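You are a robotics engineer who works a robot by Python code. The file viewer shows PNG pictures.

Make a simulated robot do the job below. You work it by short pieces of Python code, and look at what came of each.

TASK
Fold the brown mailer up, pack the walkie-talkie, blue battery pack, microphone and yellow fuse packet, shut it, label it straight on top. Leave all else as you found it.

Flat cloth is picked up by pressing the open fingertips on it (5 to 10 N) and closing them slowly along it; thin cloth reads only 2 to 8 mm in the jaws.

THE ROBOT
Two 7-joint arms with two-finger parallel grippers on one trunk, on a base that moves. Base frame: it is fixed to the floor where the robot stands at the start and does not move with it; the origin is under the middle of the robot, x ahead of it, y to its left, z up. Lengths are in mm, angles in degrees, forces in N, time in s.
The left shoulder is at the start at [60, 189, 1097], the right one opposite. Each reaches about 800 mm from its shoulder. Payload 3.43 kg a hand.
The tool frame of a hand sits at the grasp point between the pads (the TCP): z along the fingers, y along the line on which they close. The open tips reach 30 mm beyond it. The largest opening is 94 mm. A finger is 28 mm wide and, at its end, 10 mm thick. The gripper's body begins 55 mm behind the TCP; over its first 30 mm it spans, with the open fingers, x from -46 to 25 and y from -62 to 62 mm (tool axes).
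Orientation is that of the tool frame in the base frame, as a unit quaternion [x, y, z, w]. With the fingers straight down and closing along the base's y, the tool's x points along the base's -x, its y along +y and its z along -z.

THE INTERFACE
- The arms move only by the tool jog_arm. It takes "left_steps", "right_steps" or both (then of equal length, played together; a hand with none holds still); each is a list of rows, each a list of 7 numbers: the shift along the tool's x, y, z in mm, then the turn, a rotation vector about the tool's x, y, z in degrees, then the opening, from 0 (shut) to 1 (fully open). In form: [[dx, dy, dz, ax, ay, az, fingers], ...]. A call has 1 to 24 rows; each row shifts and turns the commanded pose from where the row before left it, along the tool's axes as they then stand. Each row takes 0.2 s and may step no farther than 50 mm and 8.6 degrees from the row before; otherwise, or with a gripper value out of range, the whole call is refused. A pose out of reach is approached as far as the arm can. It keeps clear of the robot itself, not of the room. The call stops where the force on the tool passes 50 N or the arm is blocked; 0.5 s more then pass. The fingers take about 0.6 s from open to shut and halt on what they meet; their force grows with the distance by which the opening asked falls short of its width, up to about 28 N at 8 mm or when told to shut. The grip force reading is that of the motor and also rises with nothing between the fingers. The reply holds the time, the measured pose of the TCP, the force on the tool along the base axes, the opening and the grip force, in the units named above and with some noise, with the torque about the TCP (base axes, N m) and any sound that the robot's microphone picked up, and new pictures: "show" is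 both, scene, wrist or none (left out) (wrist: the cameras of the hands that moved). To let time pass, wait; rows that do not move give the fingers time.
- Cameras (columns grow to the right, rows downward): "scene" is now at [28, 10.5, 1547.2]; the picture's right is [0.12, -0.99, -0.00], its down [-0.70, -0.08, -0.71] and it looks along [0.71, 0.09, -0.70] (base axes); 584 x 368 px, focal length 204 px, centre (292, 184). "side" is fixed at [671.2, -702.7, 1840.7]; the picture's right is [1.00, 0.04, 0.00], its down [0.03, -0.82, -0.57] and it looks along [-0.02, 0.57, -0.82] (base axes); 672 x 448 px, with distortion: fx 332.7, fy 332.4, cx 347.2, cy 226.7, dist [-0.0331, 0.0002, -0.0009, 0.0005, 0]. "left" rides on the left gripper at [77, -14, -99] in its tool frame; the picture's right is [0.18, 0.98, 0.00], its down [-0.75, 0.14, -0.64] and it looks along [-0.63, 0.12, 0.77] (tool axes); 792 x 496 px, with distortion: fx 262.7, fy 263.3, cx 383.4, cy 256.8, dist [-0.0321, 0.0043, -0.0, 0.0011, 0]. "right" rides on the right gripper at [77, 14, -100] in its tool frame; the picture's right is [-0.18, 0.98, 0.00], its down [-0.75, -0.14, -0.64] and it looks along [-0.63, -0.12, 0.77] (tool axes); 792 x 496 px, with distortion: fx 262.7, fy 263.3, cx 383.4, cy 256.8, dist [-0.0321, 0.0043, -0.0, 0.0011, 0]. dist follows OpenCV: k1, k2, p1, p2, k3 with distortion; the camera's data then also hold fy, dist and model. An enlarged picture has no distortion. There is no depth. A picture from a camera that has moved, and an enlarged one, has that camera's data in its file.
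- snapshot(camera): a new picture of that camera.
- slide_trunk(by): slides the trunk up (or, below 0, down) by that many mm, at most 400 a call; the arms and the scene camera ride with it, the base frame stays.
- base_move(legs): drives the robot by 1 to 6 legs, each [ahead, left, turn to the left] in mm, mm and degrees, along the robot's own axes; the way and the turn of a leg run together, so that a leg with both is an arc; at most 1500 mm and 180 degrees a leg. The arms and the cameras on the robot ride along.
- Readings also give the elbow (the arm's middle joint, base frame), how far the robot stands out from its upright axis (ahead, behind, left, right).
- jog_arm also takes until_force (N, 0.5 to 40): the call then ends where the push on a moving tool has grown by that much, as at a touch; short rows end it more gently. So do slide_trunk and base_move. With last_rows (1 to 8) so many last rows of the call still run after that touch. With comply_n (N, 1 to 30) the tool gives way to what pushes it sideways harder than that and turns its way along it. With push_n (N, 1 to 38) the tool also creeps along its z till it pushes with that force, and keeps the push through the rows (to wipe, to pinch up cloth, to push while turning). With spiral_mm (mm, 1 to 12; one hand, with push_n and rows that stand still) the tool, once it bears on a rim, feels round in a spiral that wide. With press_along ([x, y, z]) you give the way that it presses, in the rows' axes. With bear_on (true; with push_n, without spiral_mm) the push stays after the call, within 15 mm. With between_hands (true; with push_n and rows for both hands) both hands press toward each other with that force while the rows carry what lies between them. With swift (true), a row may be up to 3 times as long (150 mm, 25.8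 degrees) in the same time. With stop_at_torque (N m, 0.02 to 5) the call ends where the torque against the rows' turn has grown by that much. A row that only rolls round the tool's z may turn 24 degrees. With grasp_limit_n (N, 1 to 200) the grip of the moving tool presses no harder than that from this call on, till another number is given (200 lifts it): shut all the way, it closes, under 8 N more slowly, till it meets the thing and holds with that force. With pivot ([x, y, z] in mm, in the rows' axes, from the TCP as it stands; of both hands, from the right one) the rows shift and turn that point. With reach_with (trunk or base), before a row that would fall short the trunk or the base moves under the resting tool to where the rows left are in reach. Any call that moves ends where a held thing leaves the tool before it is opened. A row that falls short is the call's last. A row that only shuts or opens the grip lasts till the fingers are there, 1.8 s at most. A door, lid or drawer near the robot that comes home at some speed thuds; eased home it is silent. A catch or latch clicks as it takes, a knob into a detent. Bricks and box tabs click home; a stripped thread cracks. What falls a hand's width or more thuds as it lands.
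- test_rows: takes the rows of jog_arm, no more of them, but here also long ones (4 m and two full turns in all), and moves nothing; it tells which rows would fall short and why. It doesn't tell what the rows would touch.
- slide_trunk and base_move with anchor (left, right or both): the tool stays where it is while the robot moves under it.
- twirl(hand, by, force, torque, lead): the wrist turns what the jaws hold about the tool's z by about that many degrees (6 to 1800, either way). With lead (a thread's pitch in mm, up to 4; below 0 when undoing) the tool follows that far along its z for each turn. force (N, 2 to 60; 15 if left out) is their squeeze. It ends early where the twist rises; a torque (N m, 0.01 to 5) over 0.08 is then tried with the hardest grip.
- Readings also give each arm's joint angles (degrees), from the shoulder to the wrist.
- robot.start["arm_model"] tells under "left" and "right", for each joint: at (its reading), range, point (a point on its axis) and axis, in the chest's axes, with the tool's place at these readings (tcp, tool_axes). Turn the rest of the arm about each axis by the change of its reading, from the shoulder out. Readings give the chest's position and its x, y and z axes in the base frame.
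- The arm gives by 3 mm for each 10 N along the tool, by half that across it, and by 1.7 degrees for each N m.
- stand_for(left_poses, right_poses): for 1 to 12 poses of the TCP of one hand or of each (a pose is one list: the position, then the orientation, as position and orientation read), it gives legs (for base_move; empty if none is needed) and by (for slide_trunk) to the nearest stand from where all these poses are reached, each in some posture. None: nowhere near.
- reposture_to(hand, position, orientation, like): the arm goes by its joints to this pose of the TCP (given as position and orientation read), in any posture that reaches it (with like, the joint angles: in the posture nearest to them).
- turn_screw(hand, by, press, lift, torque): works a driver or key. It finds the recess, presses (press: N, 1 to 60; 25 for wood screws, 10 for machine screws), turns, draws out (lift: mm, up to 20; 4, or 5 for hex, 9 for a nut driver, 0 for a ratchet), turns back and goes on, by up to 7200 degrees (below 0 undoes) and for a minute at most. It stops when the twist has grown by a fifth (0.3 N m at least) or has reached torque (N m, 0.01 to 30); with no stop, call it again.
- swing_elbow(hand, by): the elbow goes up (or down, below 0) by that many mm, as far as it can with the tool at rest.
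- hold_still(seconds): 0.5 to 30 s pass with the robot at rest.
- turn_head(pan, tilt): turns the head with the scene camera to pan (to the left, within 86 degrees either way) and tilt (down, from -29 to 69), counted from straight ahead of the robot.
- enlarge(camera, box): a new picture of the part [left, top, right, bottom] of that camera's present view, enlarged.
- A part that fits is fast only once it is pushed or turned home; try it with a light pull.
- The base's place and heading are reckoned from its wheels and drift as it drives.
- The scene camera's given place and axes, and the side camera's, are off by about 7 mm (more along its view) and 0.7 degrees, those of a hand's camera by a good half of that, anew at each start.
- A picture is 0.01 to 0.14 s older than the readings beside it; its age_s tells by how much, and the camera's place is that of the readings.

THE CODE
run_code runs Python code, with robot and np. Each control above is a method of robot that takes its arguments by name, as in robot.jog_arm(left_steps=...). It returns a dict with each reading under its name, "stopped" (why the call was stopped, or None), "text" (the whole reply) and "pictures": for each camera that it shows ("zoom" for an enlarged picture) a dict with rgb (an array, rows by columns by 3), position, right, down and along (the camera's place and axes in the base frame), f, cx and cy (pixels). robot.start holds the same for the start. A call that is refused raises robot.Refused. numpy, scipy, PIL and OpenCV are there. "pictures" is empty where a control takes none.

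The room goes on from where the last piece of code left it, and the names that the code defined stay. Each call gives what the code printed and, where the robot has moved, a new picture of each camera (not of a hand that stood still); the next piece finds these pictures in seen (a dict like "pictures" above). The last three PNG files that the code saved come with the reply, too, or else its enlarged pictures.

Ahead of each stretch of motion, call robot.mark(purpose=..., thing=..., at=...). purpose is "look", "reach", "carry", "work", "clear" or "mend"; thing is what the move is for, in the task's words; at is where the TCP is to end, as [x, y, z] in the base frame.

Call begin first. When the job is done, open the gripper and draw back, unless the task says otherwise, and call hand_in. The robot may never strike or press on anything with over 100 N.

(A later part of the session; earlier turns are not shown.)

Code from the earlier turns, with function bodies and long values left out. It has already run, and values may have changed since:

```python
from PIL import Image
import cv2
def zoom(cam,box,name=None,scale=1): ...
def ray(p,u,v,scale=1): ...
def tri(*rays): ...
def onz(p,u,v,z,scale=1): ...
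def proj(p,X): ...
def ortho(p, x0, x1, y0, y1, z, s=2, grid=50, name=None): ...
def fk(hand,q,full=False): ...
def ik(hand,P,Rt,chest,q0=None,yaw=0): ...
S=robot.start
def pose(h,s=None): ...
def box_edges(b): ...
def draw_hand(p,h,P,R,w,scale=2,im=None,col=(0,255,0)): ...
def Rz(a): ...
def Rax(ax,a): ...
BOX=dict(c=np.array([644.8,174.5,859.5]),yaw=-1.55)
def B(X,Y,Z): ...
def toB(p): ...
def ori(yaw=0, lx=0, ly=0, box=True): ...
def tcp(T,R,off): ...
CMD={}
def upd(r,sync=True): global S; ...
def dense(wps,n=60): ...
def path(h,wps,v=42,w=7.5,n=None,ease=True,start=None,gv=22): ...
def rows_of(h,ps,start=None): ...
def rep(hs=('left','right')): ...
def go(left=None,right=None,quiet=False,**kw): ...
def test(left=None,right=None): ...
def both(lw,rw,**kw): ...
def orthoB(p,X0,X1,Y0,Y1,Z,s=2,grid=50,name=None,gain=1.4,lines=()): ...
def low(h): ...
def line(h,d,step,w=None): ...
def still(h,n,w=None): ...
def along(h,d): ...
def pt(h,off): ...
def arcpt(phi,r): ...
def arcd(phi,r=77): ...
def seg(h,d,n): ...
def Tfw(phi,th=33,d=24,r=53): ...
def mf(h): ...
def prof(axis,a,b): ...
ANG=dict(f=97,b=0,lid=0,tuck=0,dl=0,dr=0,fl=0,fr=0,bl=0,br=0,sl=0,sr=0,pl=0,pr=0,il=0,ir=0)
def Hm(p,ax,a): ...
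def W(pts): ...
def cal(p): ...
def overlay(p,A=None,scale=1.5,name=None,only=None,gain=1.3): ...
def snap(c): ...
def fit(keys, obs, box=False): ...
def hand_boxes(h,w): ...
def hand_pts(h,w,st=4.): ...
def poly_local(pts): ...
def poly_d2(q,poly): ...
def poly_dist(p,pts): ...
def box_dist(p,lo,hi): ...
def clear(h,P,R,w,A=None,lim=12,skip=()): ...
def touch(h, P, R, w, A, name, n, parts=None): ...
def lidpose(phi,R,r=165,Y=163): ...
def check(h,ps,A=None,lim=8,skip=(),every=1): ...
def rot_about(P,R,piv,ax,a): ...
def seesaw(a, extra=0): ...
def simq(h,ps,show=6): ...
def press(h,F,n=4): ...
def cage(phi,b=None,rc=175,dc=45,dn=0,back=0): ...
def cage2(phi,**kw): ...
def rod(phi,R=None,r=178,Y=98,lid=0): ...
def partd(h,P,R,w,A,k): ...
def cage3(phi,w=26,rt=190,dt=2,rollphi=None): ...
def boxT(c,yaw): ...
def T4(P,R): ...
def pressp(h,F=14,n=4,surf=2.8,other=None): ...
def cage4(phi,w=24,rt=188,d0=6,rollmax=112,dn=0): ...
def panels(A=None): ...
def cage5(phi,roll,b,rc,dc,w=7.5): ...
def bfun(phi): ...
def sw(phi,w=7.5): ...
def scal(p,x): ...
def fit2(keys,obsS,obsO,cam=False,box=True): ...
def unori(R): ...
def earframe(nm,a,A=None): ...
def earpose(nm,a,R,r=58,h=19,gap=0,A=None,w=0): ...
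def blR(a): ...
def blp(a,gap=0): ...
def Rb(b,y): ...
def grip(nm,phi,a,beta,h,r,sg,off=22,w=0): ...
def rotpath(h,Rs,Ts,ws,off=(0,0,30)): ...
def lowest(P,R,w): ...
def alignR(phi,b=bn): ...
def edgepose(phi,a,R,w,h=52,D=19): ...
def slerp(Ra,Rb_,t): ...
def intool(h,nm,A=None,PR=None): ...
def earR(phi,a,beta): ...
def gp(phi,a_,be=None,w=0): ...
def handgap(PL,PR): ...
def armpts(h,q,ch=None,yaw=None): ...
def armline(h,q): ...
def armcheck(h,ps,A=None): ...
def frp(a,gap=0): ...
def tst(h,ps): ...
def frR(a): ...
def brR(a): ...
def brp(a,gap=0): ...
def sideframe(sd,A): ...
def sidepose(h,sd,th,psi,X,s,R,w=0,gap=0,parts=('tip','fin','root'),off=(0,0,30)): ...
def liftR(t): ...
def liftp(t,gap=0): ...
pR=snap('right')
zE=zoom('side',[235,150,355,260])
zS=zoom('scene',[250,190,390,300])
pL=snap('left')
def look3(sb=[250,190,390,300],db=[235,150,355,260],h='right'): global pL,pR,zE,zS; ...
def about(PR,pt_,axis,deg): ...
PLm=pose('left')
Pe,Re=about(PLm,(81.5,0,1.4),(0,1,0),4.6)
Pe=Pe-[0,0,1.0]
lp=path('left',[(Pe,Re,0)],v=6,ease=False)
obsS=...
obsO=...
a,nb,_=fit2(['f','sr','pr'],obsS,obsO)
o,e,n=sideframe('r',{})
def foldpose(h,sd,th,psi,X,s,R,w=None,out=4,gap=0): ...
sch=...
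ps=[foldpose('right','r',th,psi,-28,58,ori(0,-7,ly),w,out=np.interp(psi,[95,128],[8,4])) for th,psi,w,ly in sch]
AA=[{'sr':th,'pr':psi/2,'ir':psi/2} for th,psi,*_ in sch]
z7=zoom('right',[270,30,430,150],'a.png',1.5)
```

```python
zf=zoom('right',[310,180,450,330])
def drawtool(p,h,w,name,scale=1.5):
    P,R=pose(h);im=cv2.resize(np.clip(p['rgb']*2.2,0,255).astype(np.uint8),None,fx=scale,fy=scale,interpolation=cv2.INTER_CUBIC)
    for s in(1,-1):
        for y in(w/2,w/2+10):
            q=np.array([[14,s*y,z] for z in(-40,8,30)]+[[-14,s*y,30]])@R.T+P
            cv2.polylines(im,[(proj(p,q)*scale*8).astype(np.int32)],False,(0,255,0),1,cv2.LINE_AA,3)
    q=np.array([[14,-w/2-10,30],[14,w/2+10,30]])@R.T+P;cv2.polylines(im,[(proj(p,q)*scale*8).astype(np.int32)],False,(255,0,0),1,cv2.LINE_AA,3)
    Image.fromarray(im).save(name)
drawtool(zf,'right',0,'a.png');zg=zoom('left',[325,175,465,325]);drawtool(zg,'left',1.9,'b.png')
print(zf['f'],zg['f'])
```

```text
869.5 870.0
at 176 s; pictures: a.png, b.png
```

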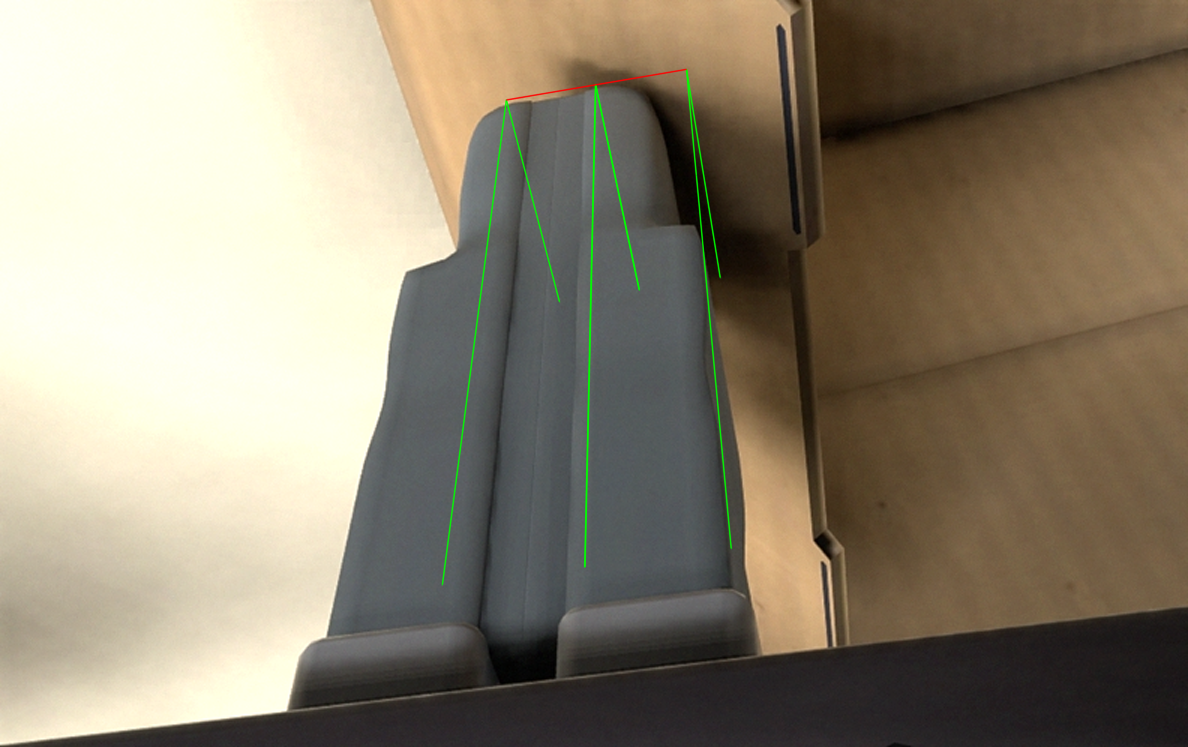

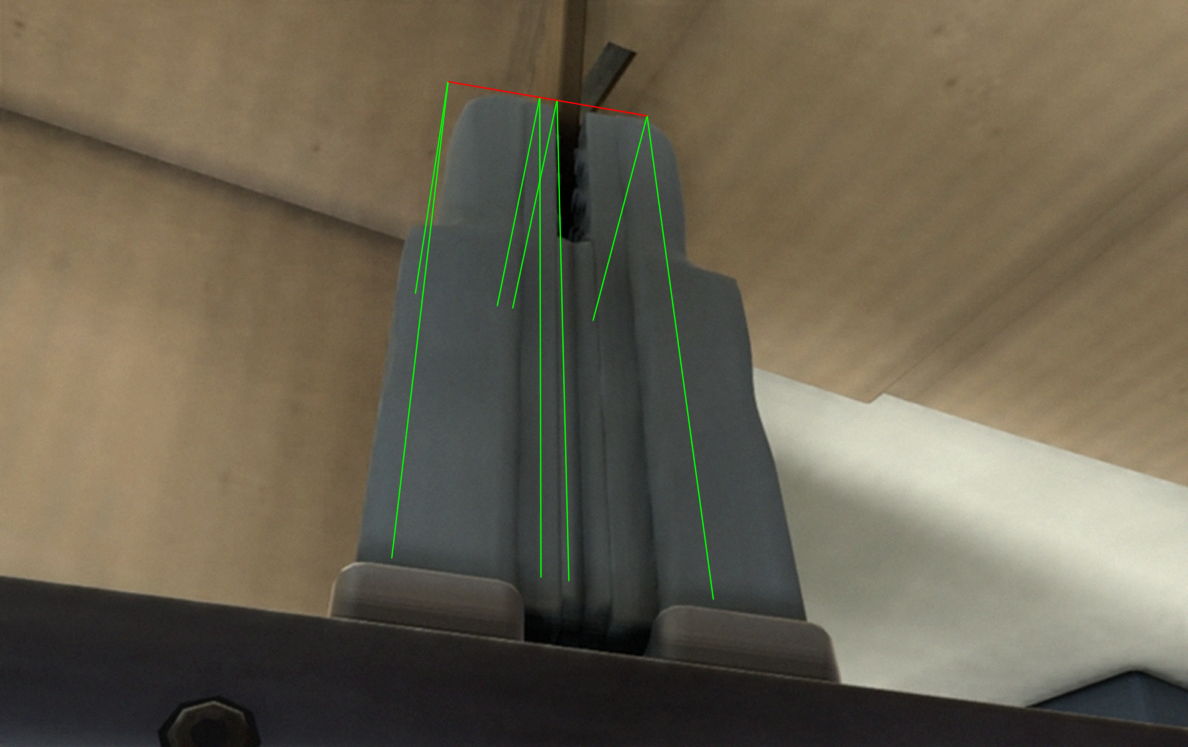

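```python
_cal0=cal
HC={'right':np.array([3.1,0,0,0,0.5,0]),'left':np.array([-0.6,0,0,0,-0.8,0])}
def cal(p):
    if p.get('_c'): return p
    pos=np.array(p['position'])
    for h,o in(('right',(77,14,-100)),('left',(77,-14,-99))):
        P,R=pose(h)
        if np.linalg.norm(P+R@np.array(o)-pos)<5: p=scal(p,HC[h]);p['_c']=1;return p
    p=dict(_cal0(p));p['_c']=1;return p
drawtool(cal(zf),'right',0,'b.png')
a,nb,_=fit2(['f','sr','pr'],obsS,obsO);print(nb)
ANG.update(a);BOX.update(nb);print(ANG['pr']+ANG['ir'],clear('right',*pose('right'),0,lim=15),pt('right',(0,5,30)))
overlay(z7,name='a.png',only=('f','fr','sr','pr','ir','base'));overlay(pL,name='c.png')
```

```text
{'f': 72.3, 'sr': 87.3, 'pr': 21.2} [ 1.3 -0.8 -0.5] res [ 1.3 -3.1  0.6 -0.2  3.9  1.3  3.  -4.2  1.7 -3.6  1.4 -3.   0.7  0.1  0.8 -1.7  0.9  0.8 -1.9  0.6  0.3 -3.4  2.  -1.3 -2.4  0.3  1.5  3.8  1.3  2.3  2.6
  1.1  1.7  0.2]
{'c': array([457.9, 160.7, 859.8]), 'yaw': np.float64(6.451406395077605)}
40.68008042627581 {'ir': (3.1, 'tip+')} [ -30.  -102.1  137.3]
at 176 s; pictures: b.png, a.png, c.png
```

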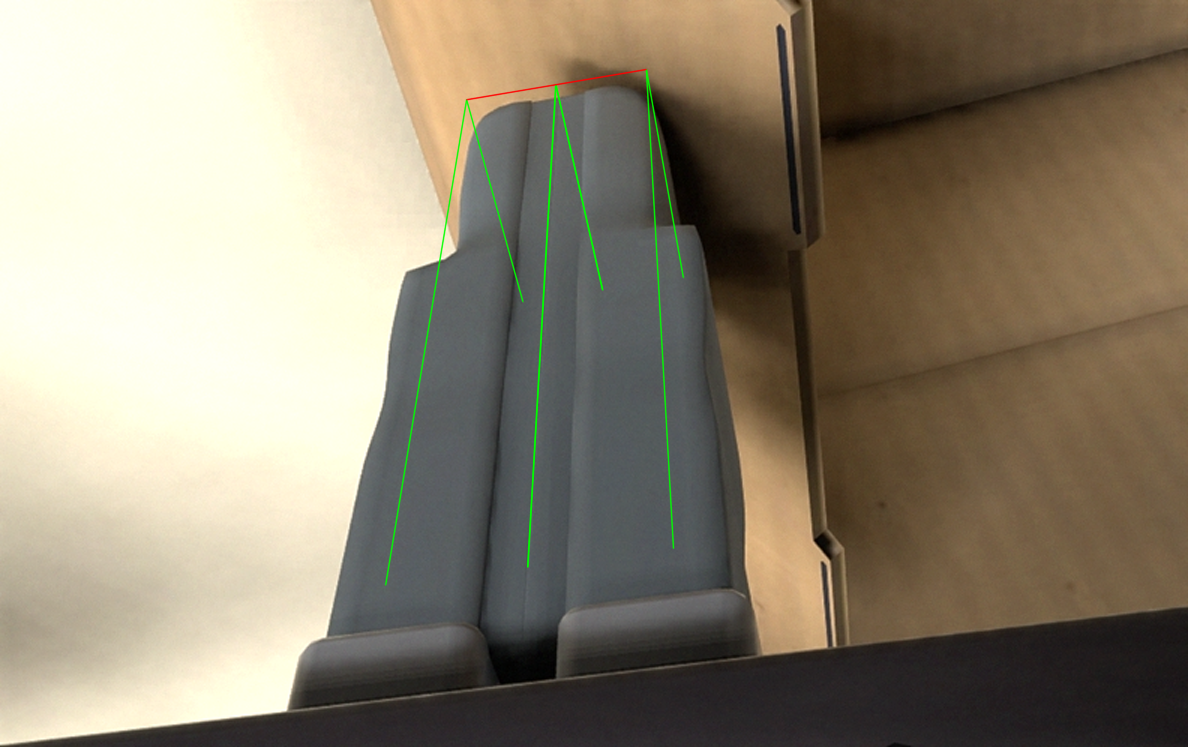

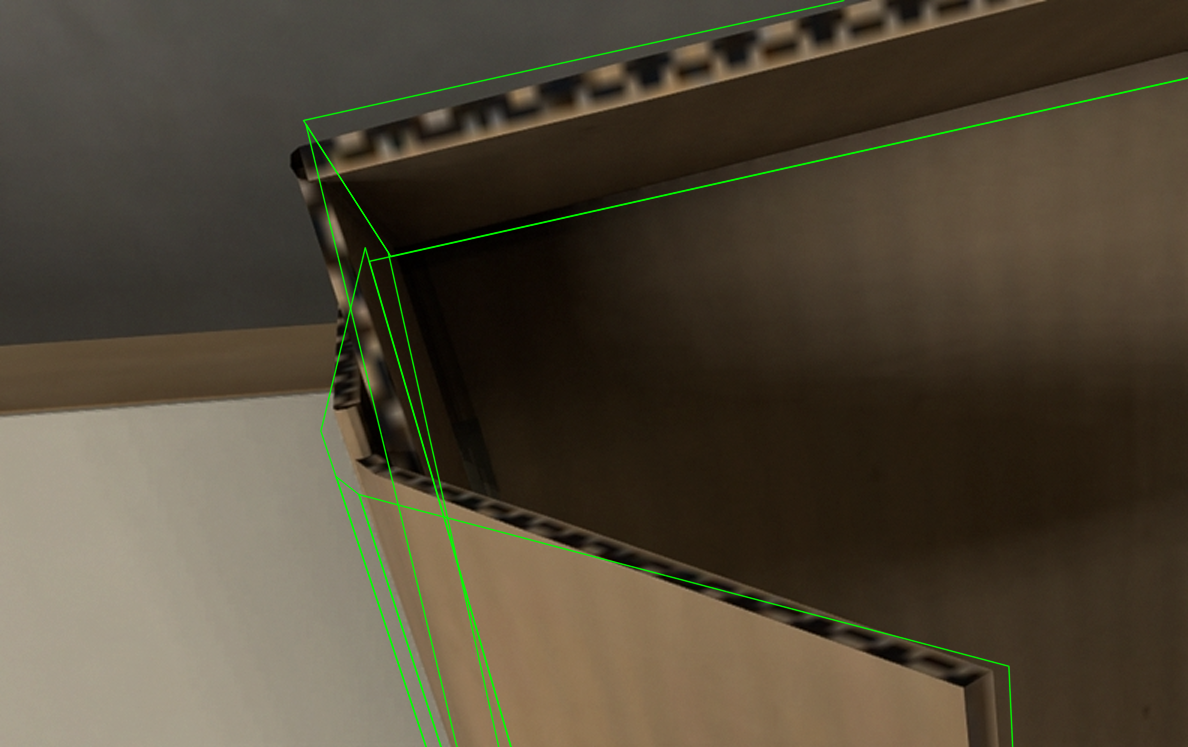

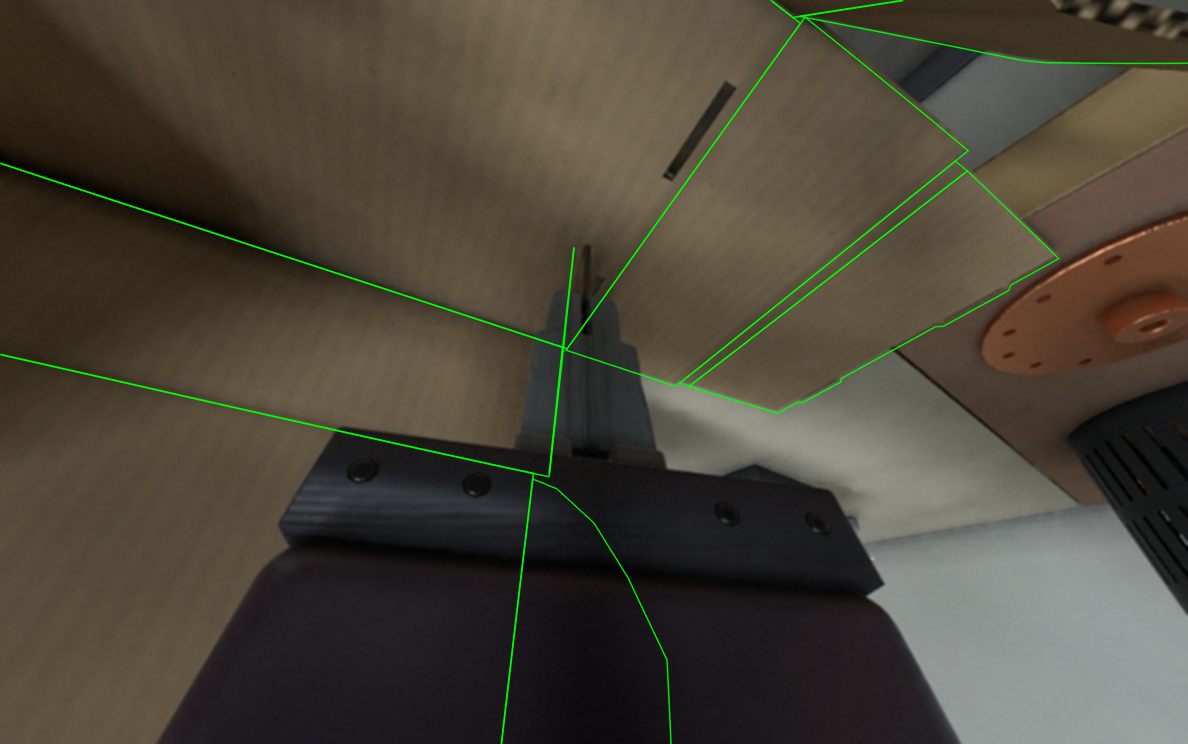

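```python
BOX.update(c=np.array([457,161.3,859.8]),yaw=7.1);ANG.update(f=76,sr=89.5)
sch=[(89.5,45,8,-7),(90,54,20,-5),(90,64,35,-3),(90,74,52,-1),(90,84,68,0),(90,94,None,0),(90,103,None,0),(90,108,None,0)]
ps=[foldpose('right','r',th,psi,-28,58,ori(0,-7,ly),w,out=np.interp(psi,[95,128],[8,4])) for th,psi,w,ly in sch]
robot.mark(purpose='work',thing='brown mailer: right inner wall',at=[float(x) for x in ps[-1][0]])
r=go(right=ps,quiet=True);rep()
ANG.update(sr=90,pr=54,ir=54)
look3();z7=zoom('right',[150,0,450,230]);overlay(z7,name='b.png',only=('f',),gain=1.8)
```

```text
left tcp [453.1 266.2 934.2] tipsB [ 17.3 107.   45.6] err [ 1.7 -1.   0.1] [ 0.1 -0.3  0. ] F [1.0, 1.8, 4.2] T [0.03, -0.02, 0.08] w 1.9 g 28.1 q [-16  14  55  96 100 -11 -64]
right tcp [439.9  54.4 964.3] tipsB [ -26.3 -103.5   74.8] err [ 1.7 -1.5  4.8] [ 1.  -0.4 -0. ] F [1.4, -7.0, 18.9] T [0.47, 0.21, 0.05] w 67.7 g 0.0 q [-18  28  22 115  -5   7  16]
t 177.8 stopped: None {"right joints allow a turn about the tool's z of": [150.0, -200.0], 'stops so far': '2, the hardest at 67 N'}
at 178 s; pictures: scene, right, side, a.png, c.png, b.png
```

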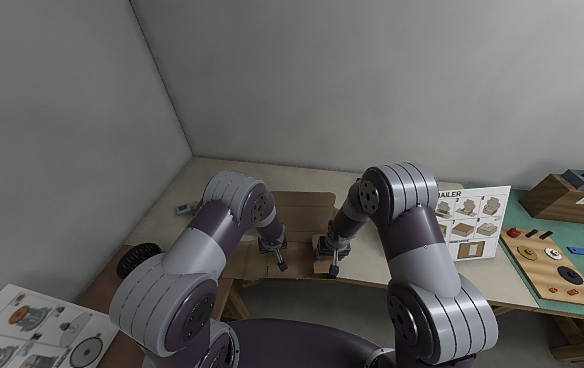

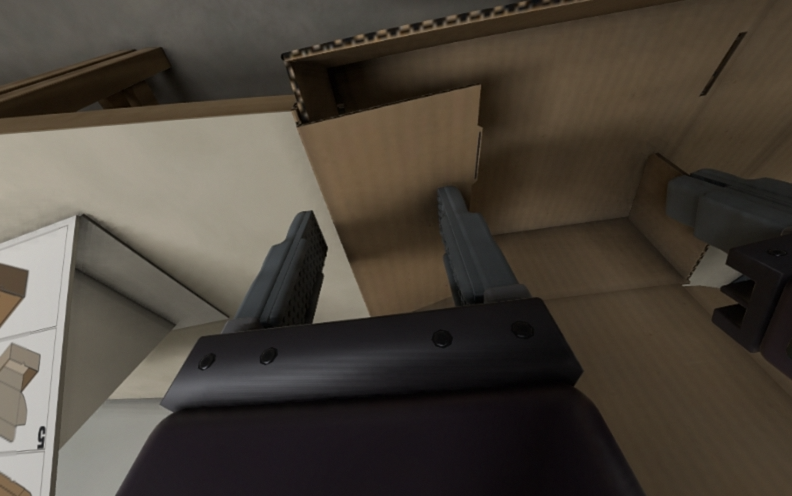

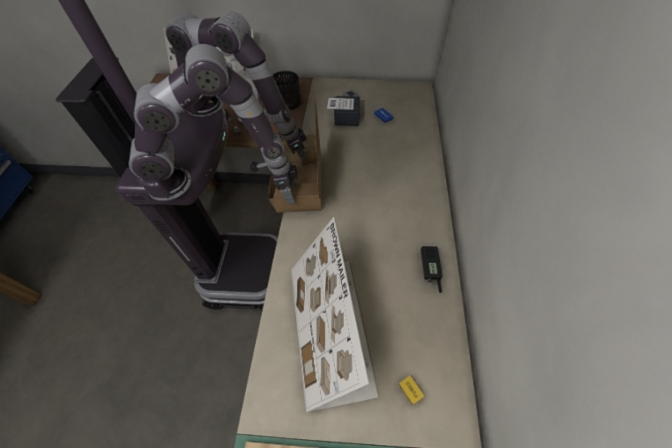

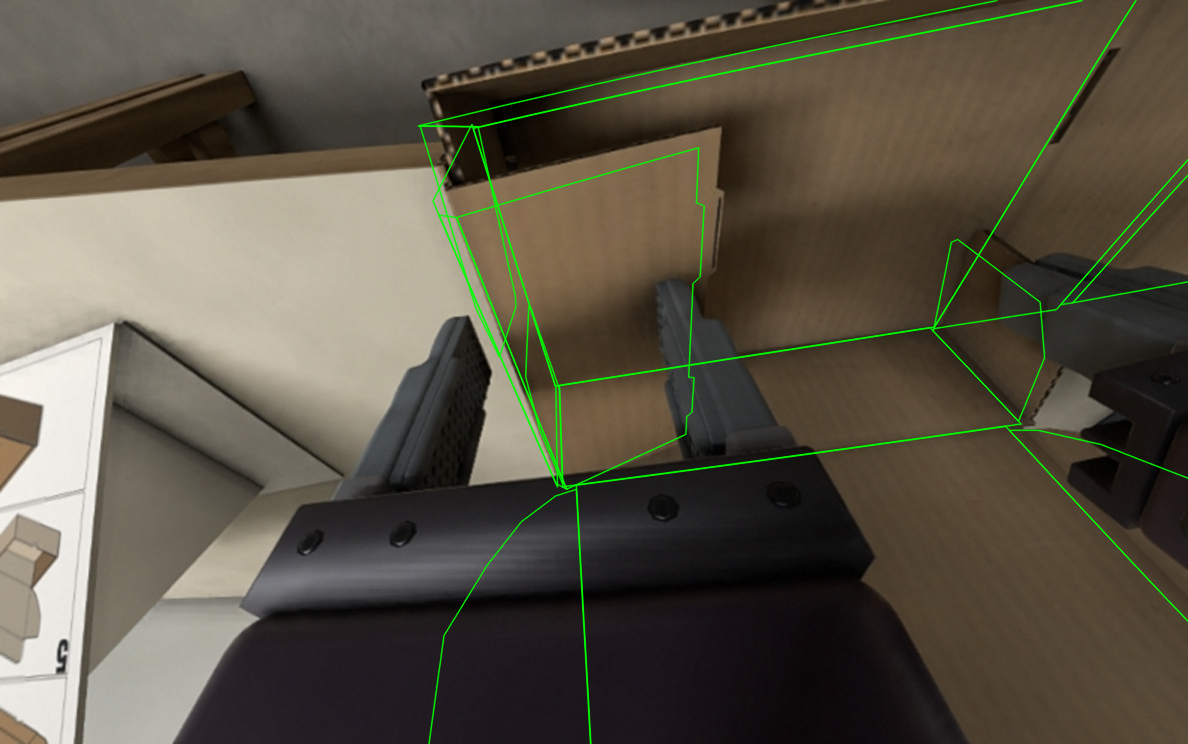

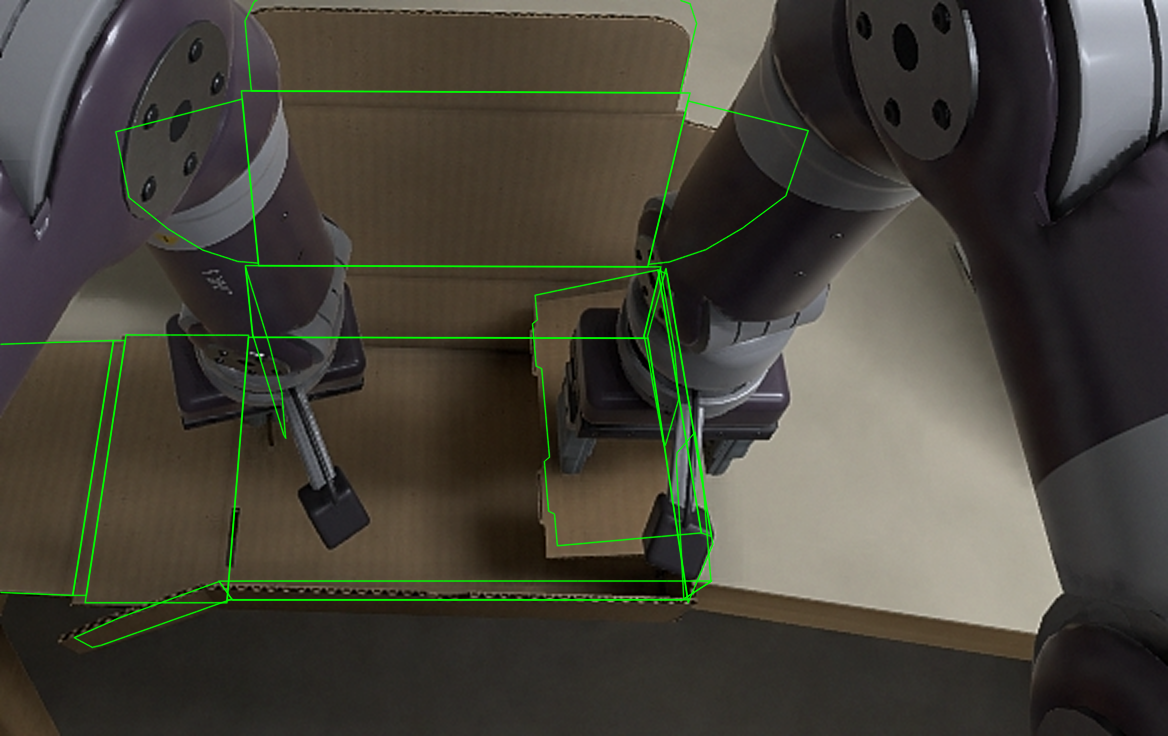

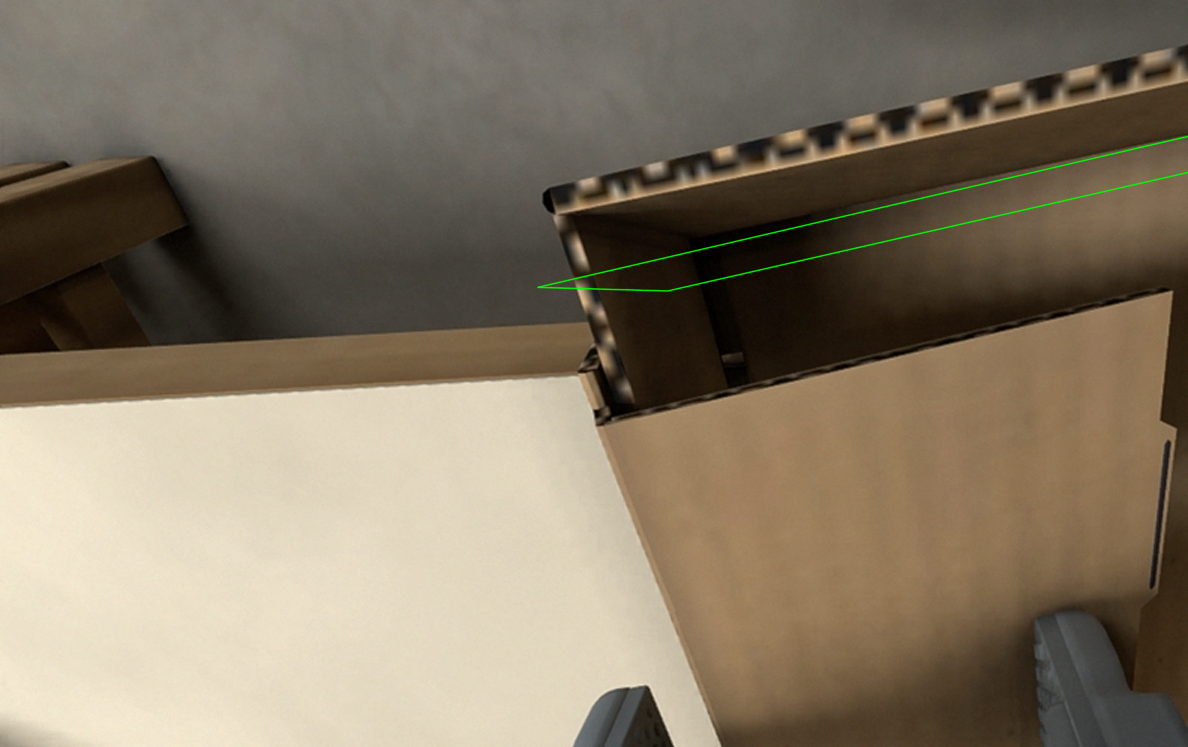

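```python
z7=zoom('right',[265,85,345,145]);Image.fromarray(np.clip(cv2.resize(z7['rgb'],None,fx=1.5,fy=1.5,interpolation=cv2.INTER_CUBIC)*2.0,0,255).astype(np.uint8)).save('a.png')
def gz(cam,box,name,g=1.6,s=1.5):
    z=zoom(cam,box);Image.fromarray(np.clip(cv2.resize(z['rgb'],None,fx=s,fy=s,interpolation=cv2.INTER_CUBIC)*g,0,255).astype(np.uint8)).save(name);return z
z8=gz('side',[262,168,332,216],'b.png',1.4,1.8);z9=gz('scene',[305,222,350,287],'c.png',1.8,2)
```

```text
at 178 s; pictures: a.png, b.png, c.png
```

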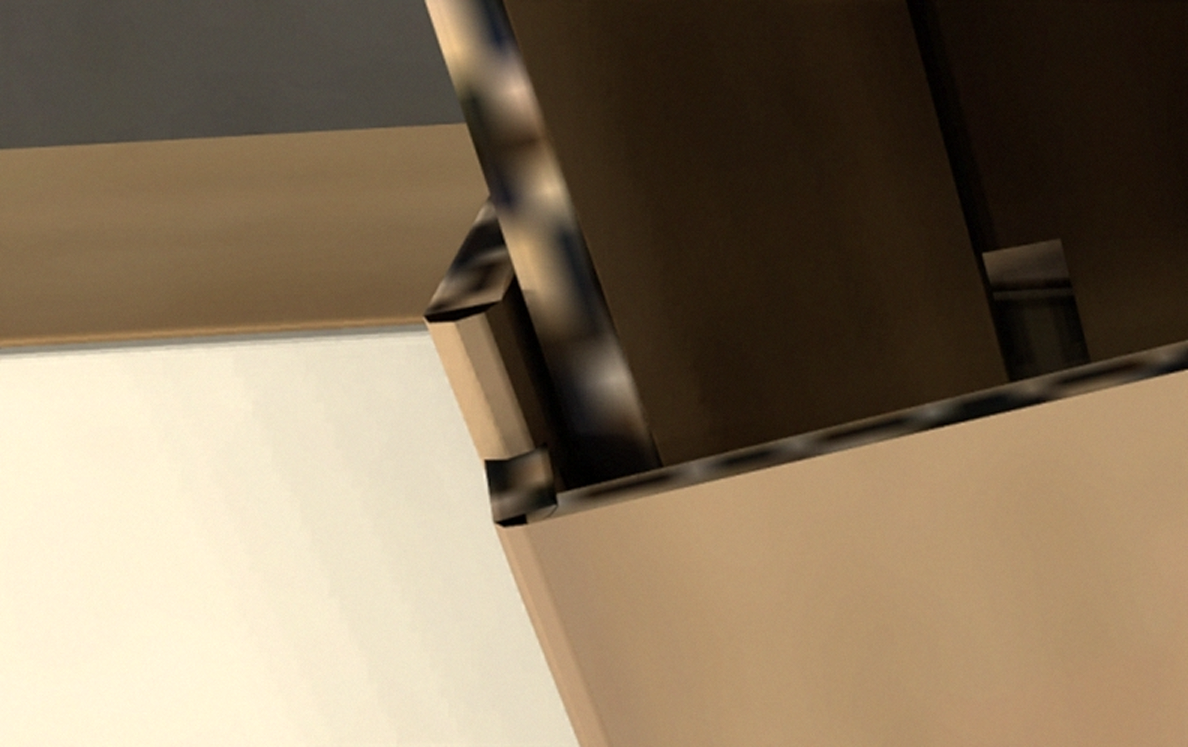

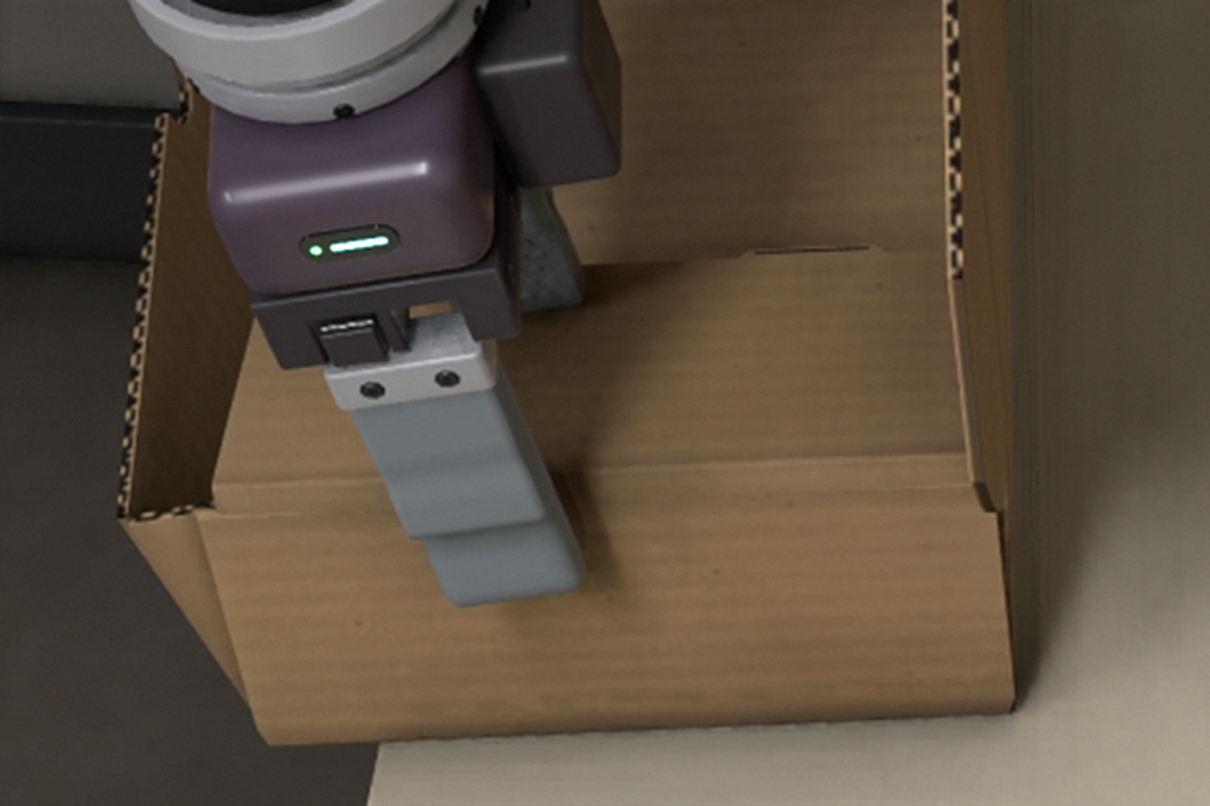

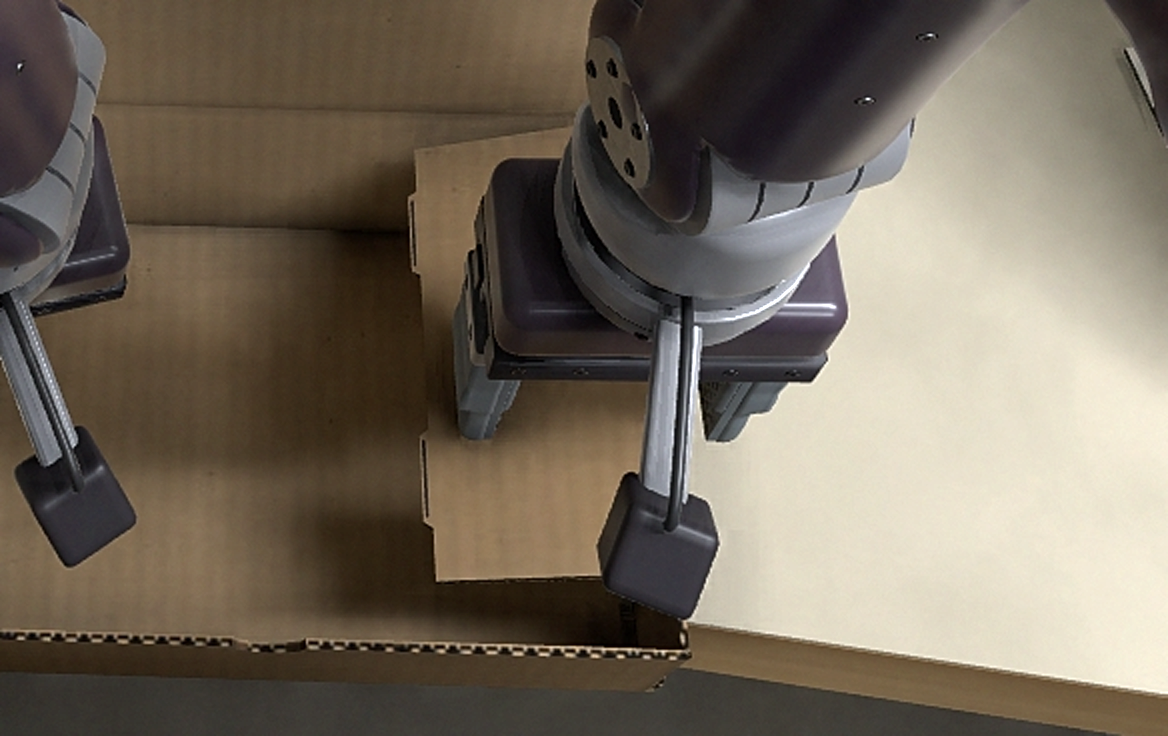

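```python
ANG.update(pr=10,ir=92);pL=snap('left')
obsS=[(z9,2,n,i,uv) for n,i,uv in [('ir',11,(436,580)),('ir',2,(415,151)),('f',3,(688,652))]]+[(zS,2,'f',2,(215,590)),(zS,2,'fl',3,(58,638))]
obsO=[(pR,1.5,n,i,uv) for n,i,uv in [('f',3,(427,84)),('ir',11,(720,128)),('ir',0,(452,187))]]+[(z8,1.8,n,i,uv) for n,i,uv in [('sr',0,(270,742)),('sr',1,(1014,708)),('f',3,(124,517)),('sr',3,(199,510))]]
a,nb,_=fit2(['f','sr','ir'],obsS,obsO);print(nb)
ANG.update(a);BOX.update(nb);print(clear('right',*pose('right'),68,lim=15),pt('right',(0,39,30)),pt('right',(0,-34,30)),pt('left',(0,0,20.5)))
overlay(pR,name='a.png');overlay(pL,name='b.png');overlay(z8,name='c.png',scale=1.8)
```

```text
{'f': 76.1, 'sr': 92.4, 'ir': 94.2} [-6.   2.3 -1.3] res [ 2.4 -1.2  0.4 -1.7  4.5 -1.  -4.2 -2.2  2.5  0.9 -1.2 -0.9 -0.5 -1.6  1.   0.  -1.3 -1.7  0.4 -2.5 -0.5 -1.1  0.2 -3.3]
{'c': array([451. , 163.6, 859.8]), 'yaw': np.float64(5.811561337176865)}
{'ir': (-0.2, 'tip+'), 'fr': (9.8, 'tip-'), 'sr': (13.8, 'tip-'), 'pr': (14.1, 'tip-')} [-19.  -68.   75.4] [ -17.4 -141.    74.2] [ 18.  103.6  54.7]
at 178 s; pictures: a.png, b.png, c.png
```

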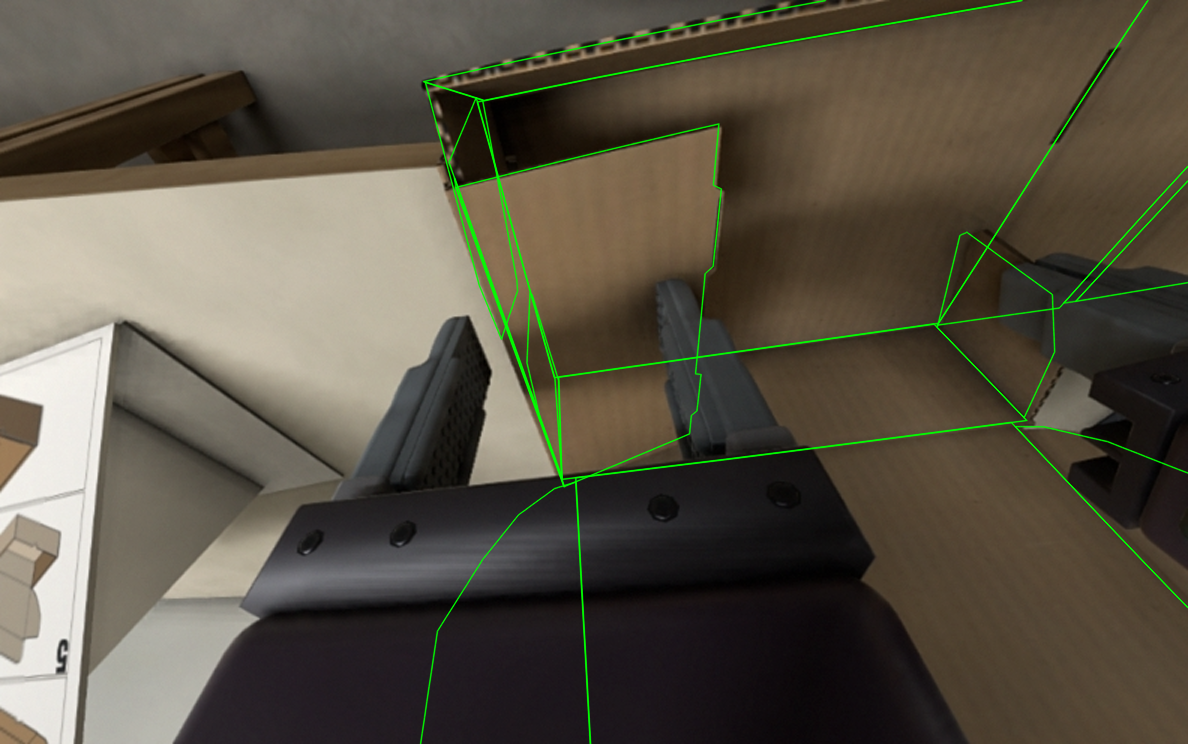

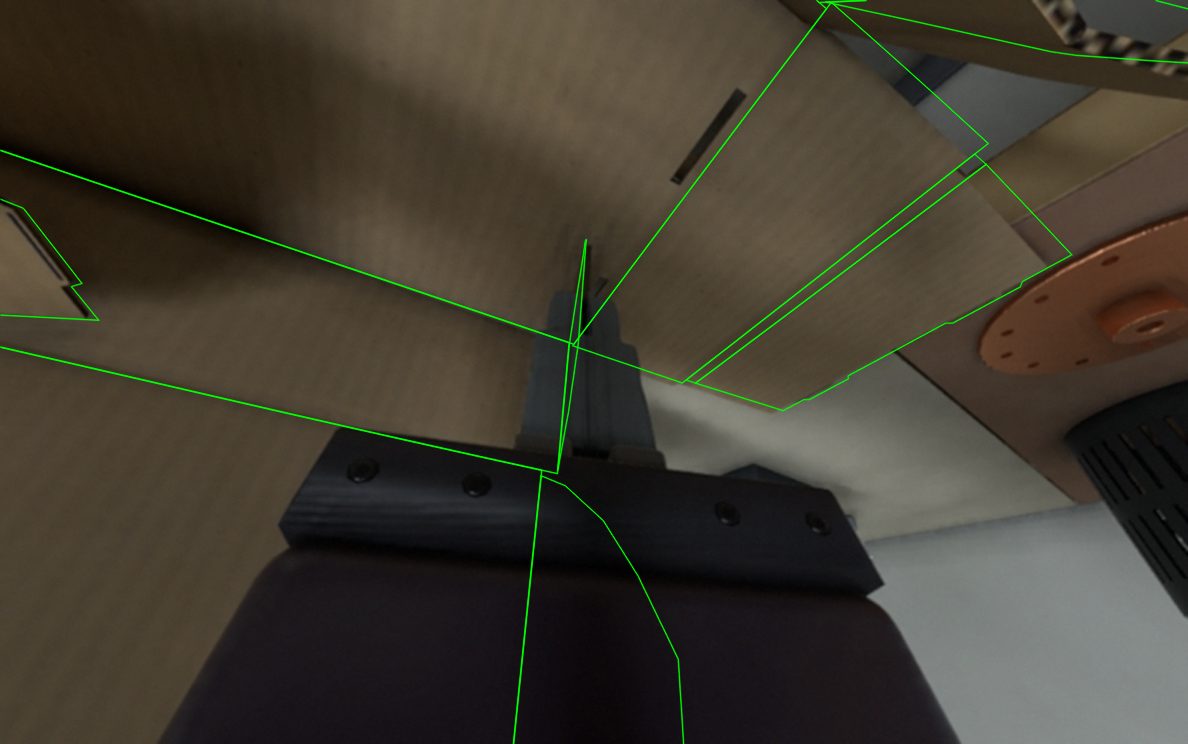

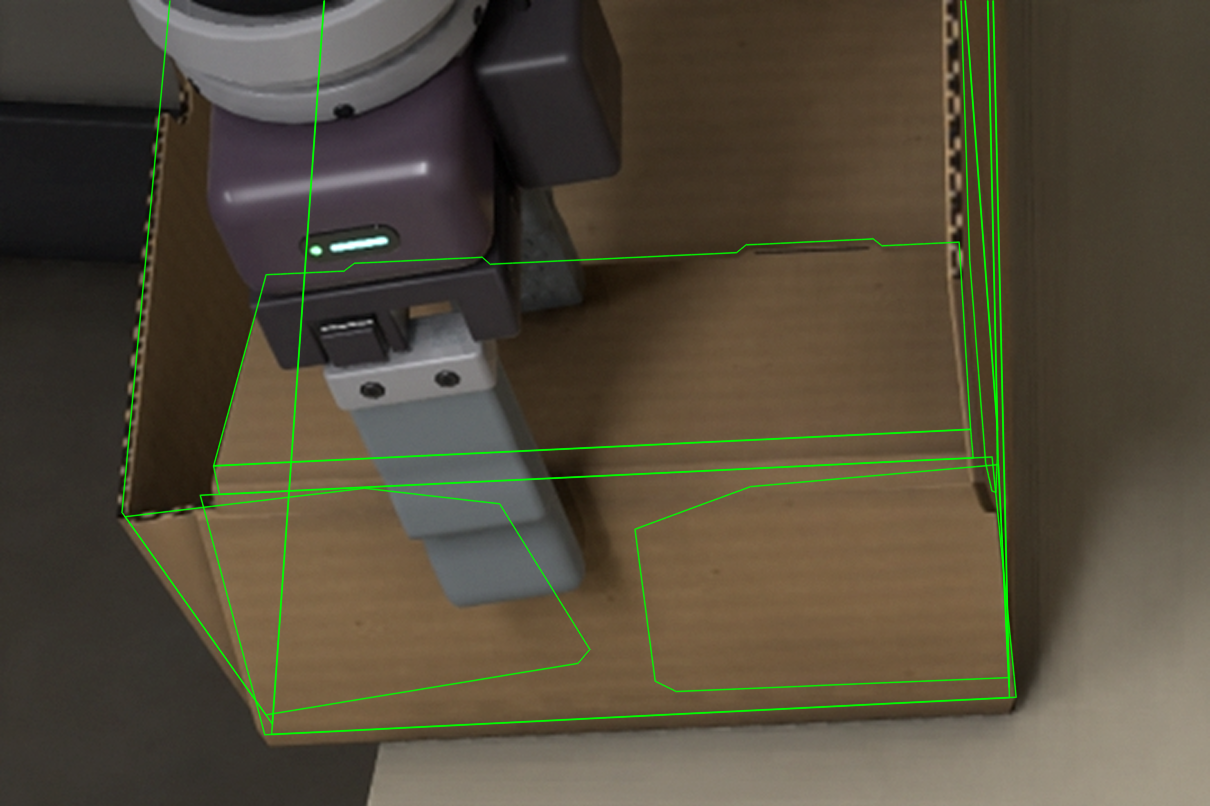

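```python
BOX.update(c=np.array([452,163,859.8]),yaw=5.1);ANG.update(sr=90.5,pr=11,ir=94,f=76.3,fr=90,br=90)
print(pt('right',(0,39,30)),pt('right',(14,34,30)),toB(CMD['right'][0]+CMD['right'][1]@[0,39,30]),unori(pose('right')[1]))
def onwall(h,sd,A,XY,R,w):
    # inner fingertip centre over XY, lowered till it touches the inner wall
    sg=1 if sd=='r' else -1;ysg=np.sign((Rz(-BOX['yaw'])@R)[1,1])*sg
    o,e,n=sideframe(sd,A);P=tcp(B(XY[0],XY[1],90),R,(0,ysg*(w/2+5),30))
    c=np.array([[x,ysg*(w/2+y),30] for x in(-13,13) for y in(0,9)])@R.T+P;cb=(c-BOX['c'])@Rz(BOX['yaw'])
    d=((cb-o)@n).max()+1.4
    return P+[0,0,-d/n[2]],R,w
sch=[(90,(-19,-68),(-1,-8,-1),72),(88,(-20,-68.5),(-7,-9,-2),82),(87,(-22,-70),(-14,-9,-3),94),(87,(-24,-71.5),(-21,-9,-5),94),(87,(-26,-73),(-28,-9,-6),94),(87,(-27.5,-74),(-35,-9,-7),94),(87,(-28.5,-75),(-41,-9,-8),94),(87,(-29,-75.5),(-45,-9,-9),94)]
ps=[onwall('right','r',{'ir':i},xy,ori(*o),w) for i,xy,o,w in sch];AA=[{'ir':i} for i,*_ in sch]
for p,A in zip(ps,AA): print(toB(p[0]+p[1]@[0,p[2]/2+5,30]),toB(p[0]+p[1]@[0,-p[2]/2,30]),clear('right',*p,A,lim=14))
simq('right',ps,3);armcheck('right',ps,AA);print(tst('right',ps));print(np.array(rows_of('right',ps))[:2].round(1))
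```

```text
[-19.1 -67.5  75.4] [-32.8 -73.   73.5] [-20.9 -66.3  69.9] [ 2.  -7.5 -1.2]
[-19.  -68.   79.8] [ -20.3 -145.    78.2] {'ir': (-0.1, 'tip+')}
[-20.  -68.5  81.9] [ -30.5 -154.7   77.2] {'ir': (-0.1, 'tip+')}
[-22.  -70.   82.8] [ -45.7 -165.7   74. ] {'ir': (-0.1, 'tip+')}
[-24.  -71.5  82.7] [ -59.  -163.1   69.1] {'ir': (-0.1, 'tip+')}
[-26.  -73.   82.5] [ -71.9 -159.2   66.1] {'ir': (-0.0, 'tip+')}
[-27.5 -74.   82.9] [ -83.6 -153.4   64.2] {'ir': (-0.0, 'tip+')}
[-28.5 -75.   83.6] [ -92.7 -147.6   63.2] {'ir': (-0.1, 'tip+'), 'f': (12.7, 'tip-'), 'fr': (12.7, 'tip-')}
[-29.  -75.5  84.2] [ -98.1 -142.9   62.4] {'ir': (-0.1, 'tip+'), 'f': (11.8, 'tip-'), 'fr': (11.8, 'tip-')}
    0 [-18  27  22 116  -7   7  21   0]
    4 [-14   6  54 104  35   8   3   0]
    7 [-14  -1  63 102  49  10   6   0]
    max step [ 1.6  8.5 13.2  6.7 14.2  2.8  8.6] max err 0.0
  arm to sign, lid, other arm; hand gap [249.  91.  89.  85.] [3 0 0 7]
every row is in reach
[[-0.3 -4.1 -9.  -0.7 -1.   3.1  0.8]
 [ 6.1 -5.7 -1.3 -1.1 -0.9  6.1  0.9]]
at 178 s; pictures: scene, side
```

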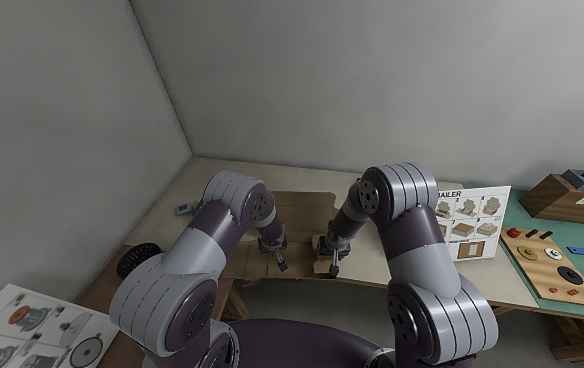

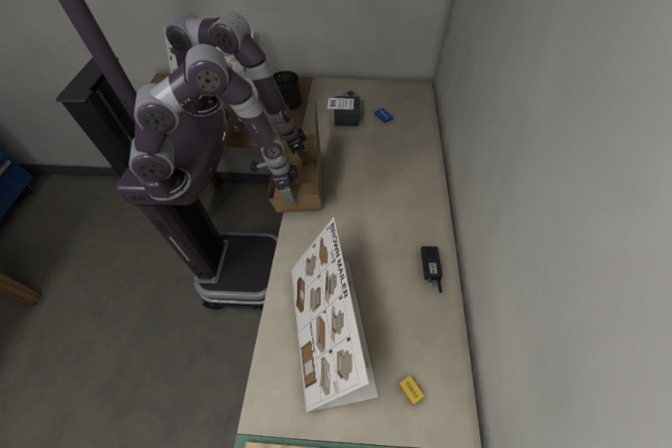

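```python
sch=[(90,(-19,-68),(-1,-8,-1),72),(88,(-20,-68.5),(-7,-9,-2),80),(87,(-21.5,-69.5),(-14,-9,-3),87),(87,(-23,-70.5),(-21,-9,-5),94),(87,(-24.5,-71.5),(-28,-9,-6),94),(87,(-26,-72.5),(-35,-9,-7),94),(87,(-27,-73),(-41,-9,-8),94),(87,(-27.5,-73.5),(-45,-9,-8.5),94)]
ps=[onwall('right','r',{'ir':i},xy,ori(*o),w) for i,xy,o,w in sch];ps=[(P-[0,0,1],R,w) for P,R,w in ps]
robot.mark(purpose='work',thing='brown mailer: front wall',at=[float(x) for x in ps[-1][0]])
r=go(right=ps,quiet=True);rep()
ANG.update(ir=87);look3(db=[250,160,340,225])
```

```text
left tcp [452.9 266.4 934.2] tipsB [ 18.2 105.6  45.6] err [ 1.5 -0.8  0.1] [ 0.1 -0.3  0. ] F [0.0, 1.8, 4.1] T [0.05, -0.13, -0.01] w 1.9 g 27.7 q [-16  14  55  96 100 -11 -64]
right tcp [395.3  44.1 959.7] tipsB [ -62.1 -108.8   70.7] err [ 1.5  0.1 -1. ] [ 0.5 -0.3 -0.4] F [1.4, 2.0, 1.9] T [0.1, -0.13, 0.05] w 93.8 g 1.6 q [-14  -2  63 102  51   9   5]
t 180.0 stopped: None {"right joints allow a turn about the tool's z of": [260.0, -200.0], 'stops so far': '2, the hardest at 67 N'}
at 180 s; pictures: scene, right, side, a.png, b.png, c.png
```

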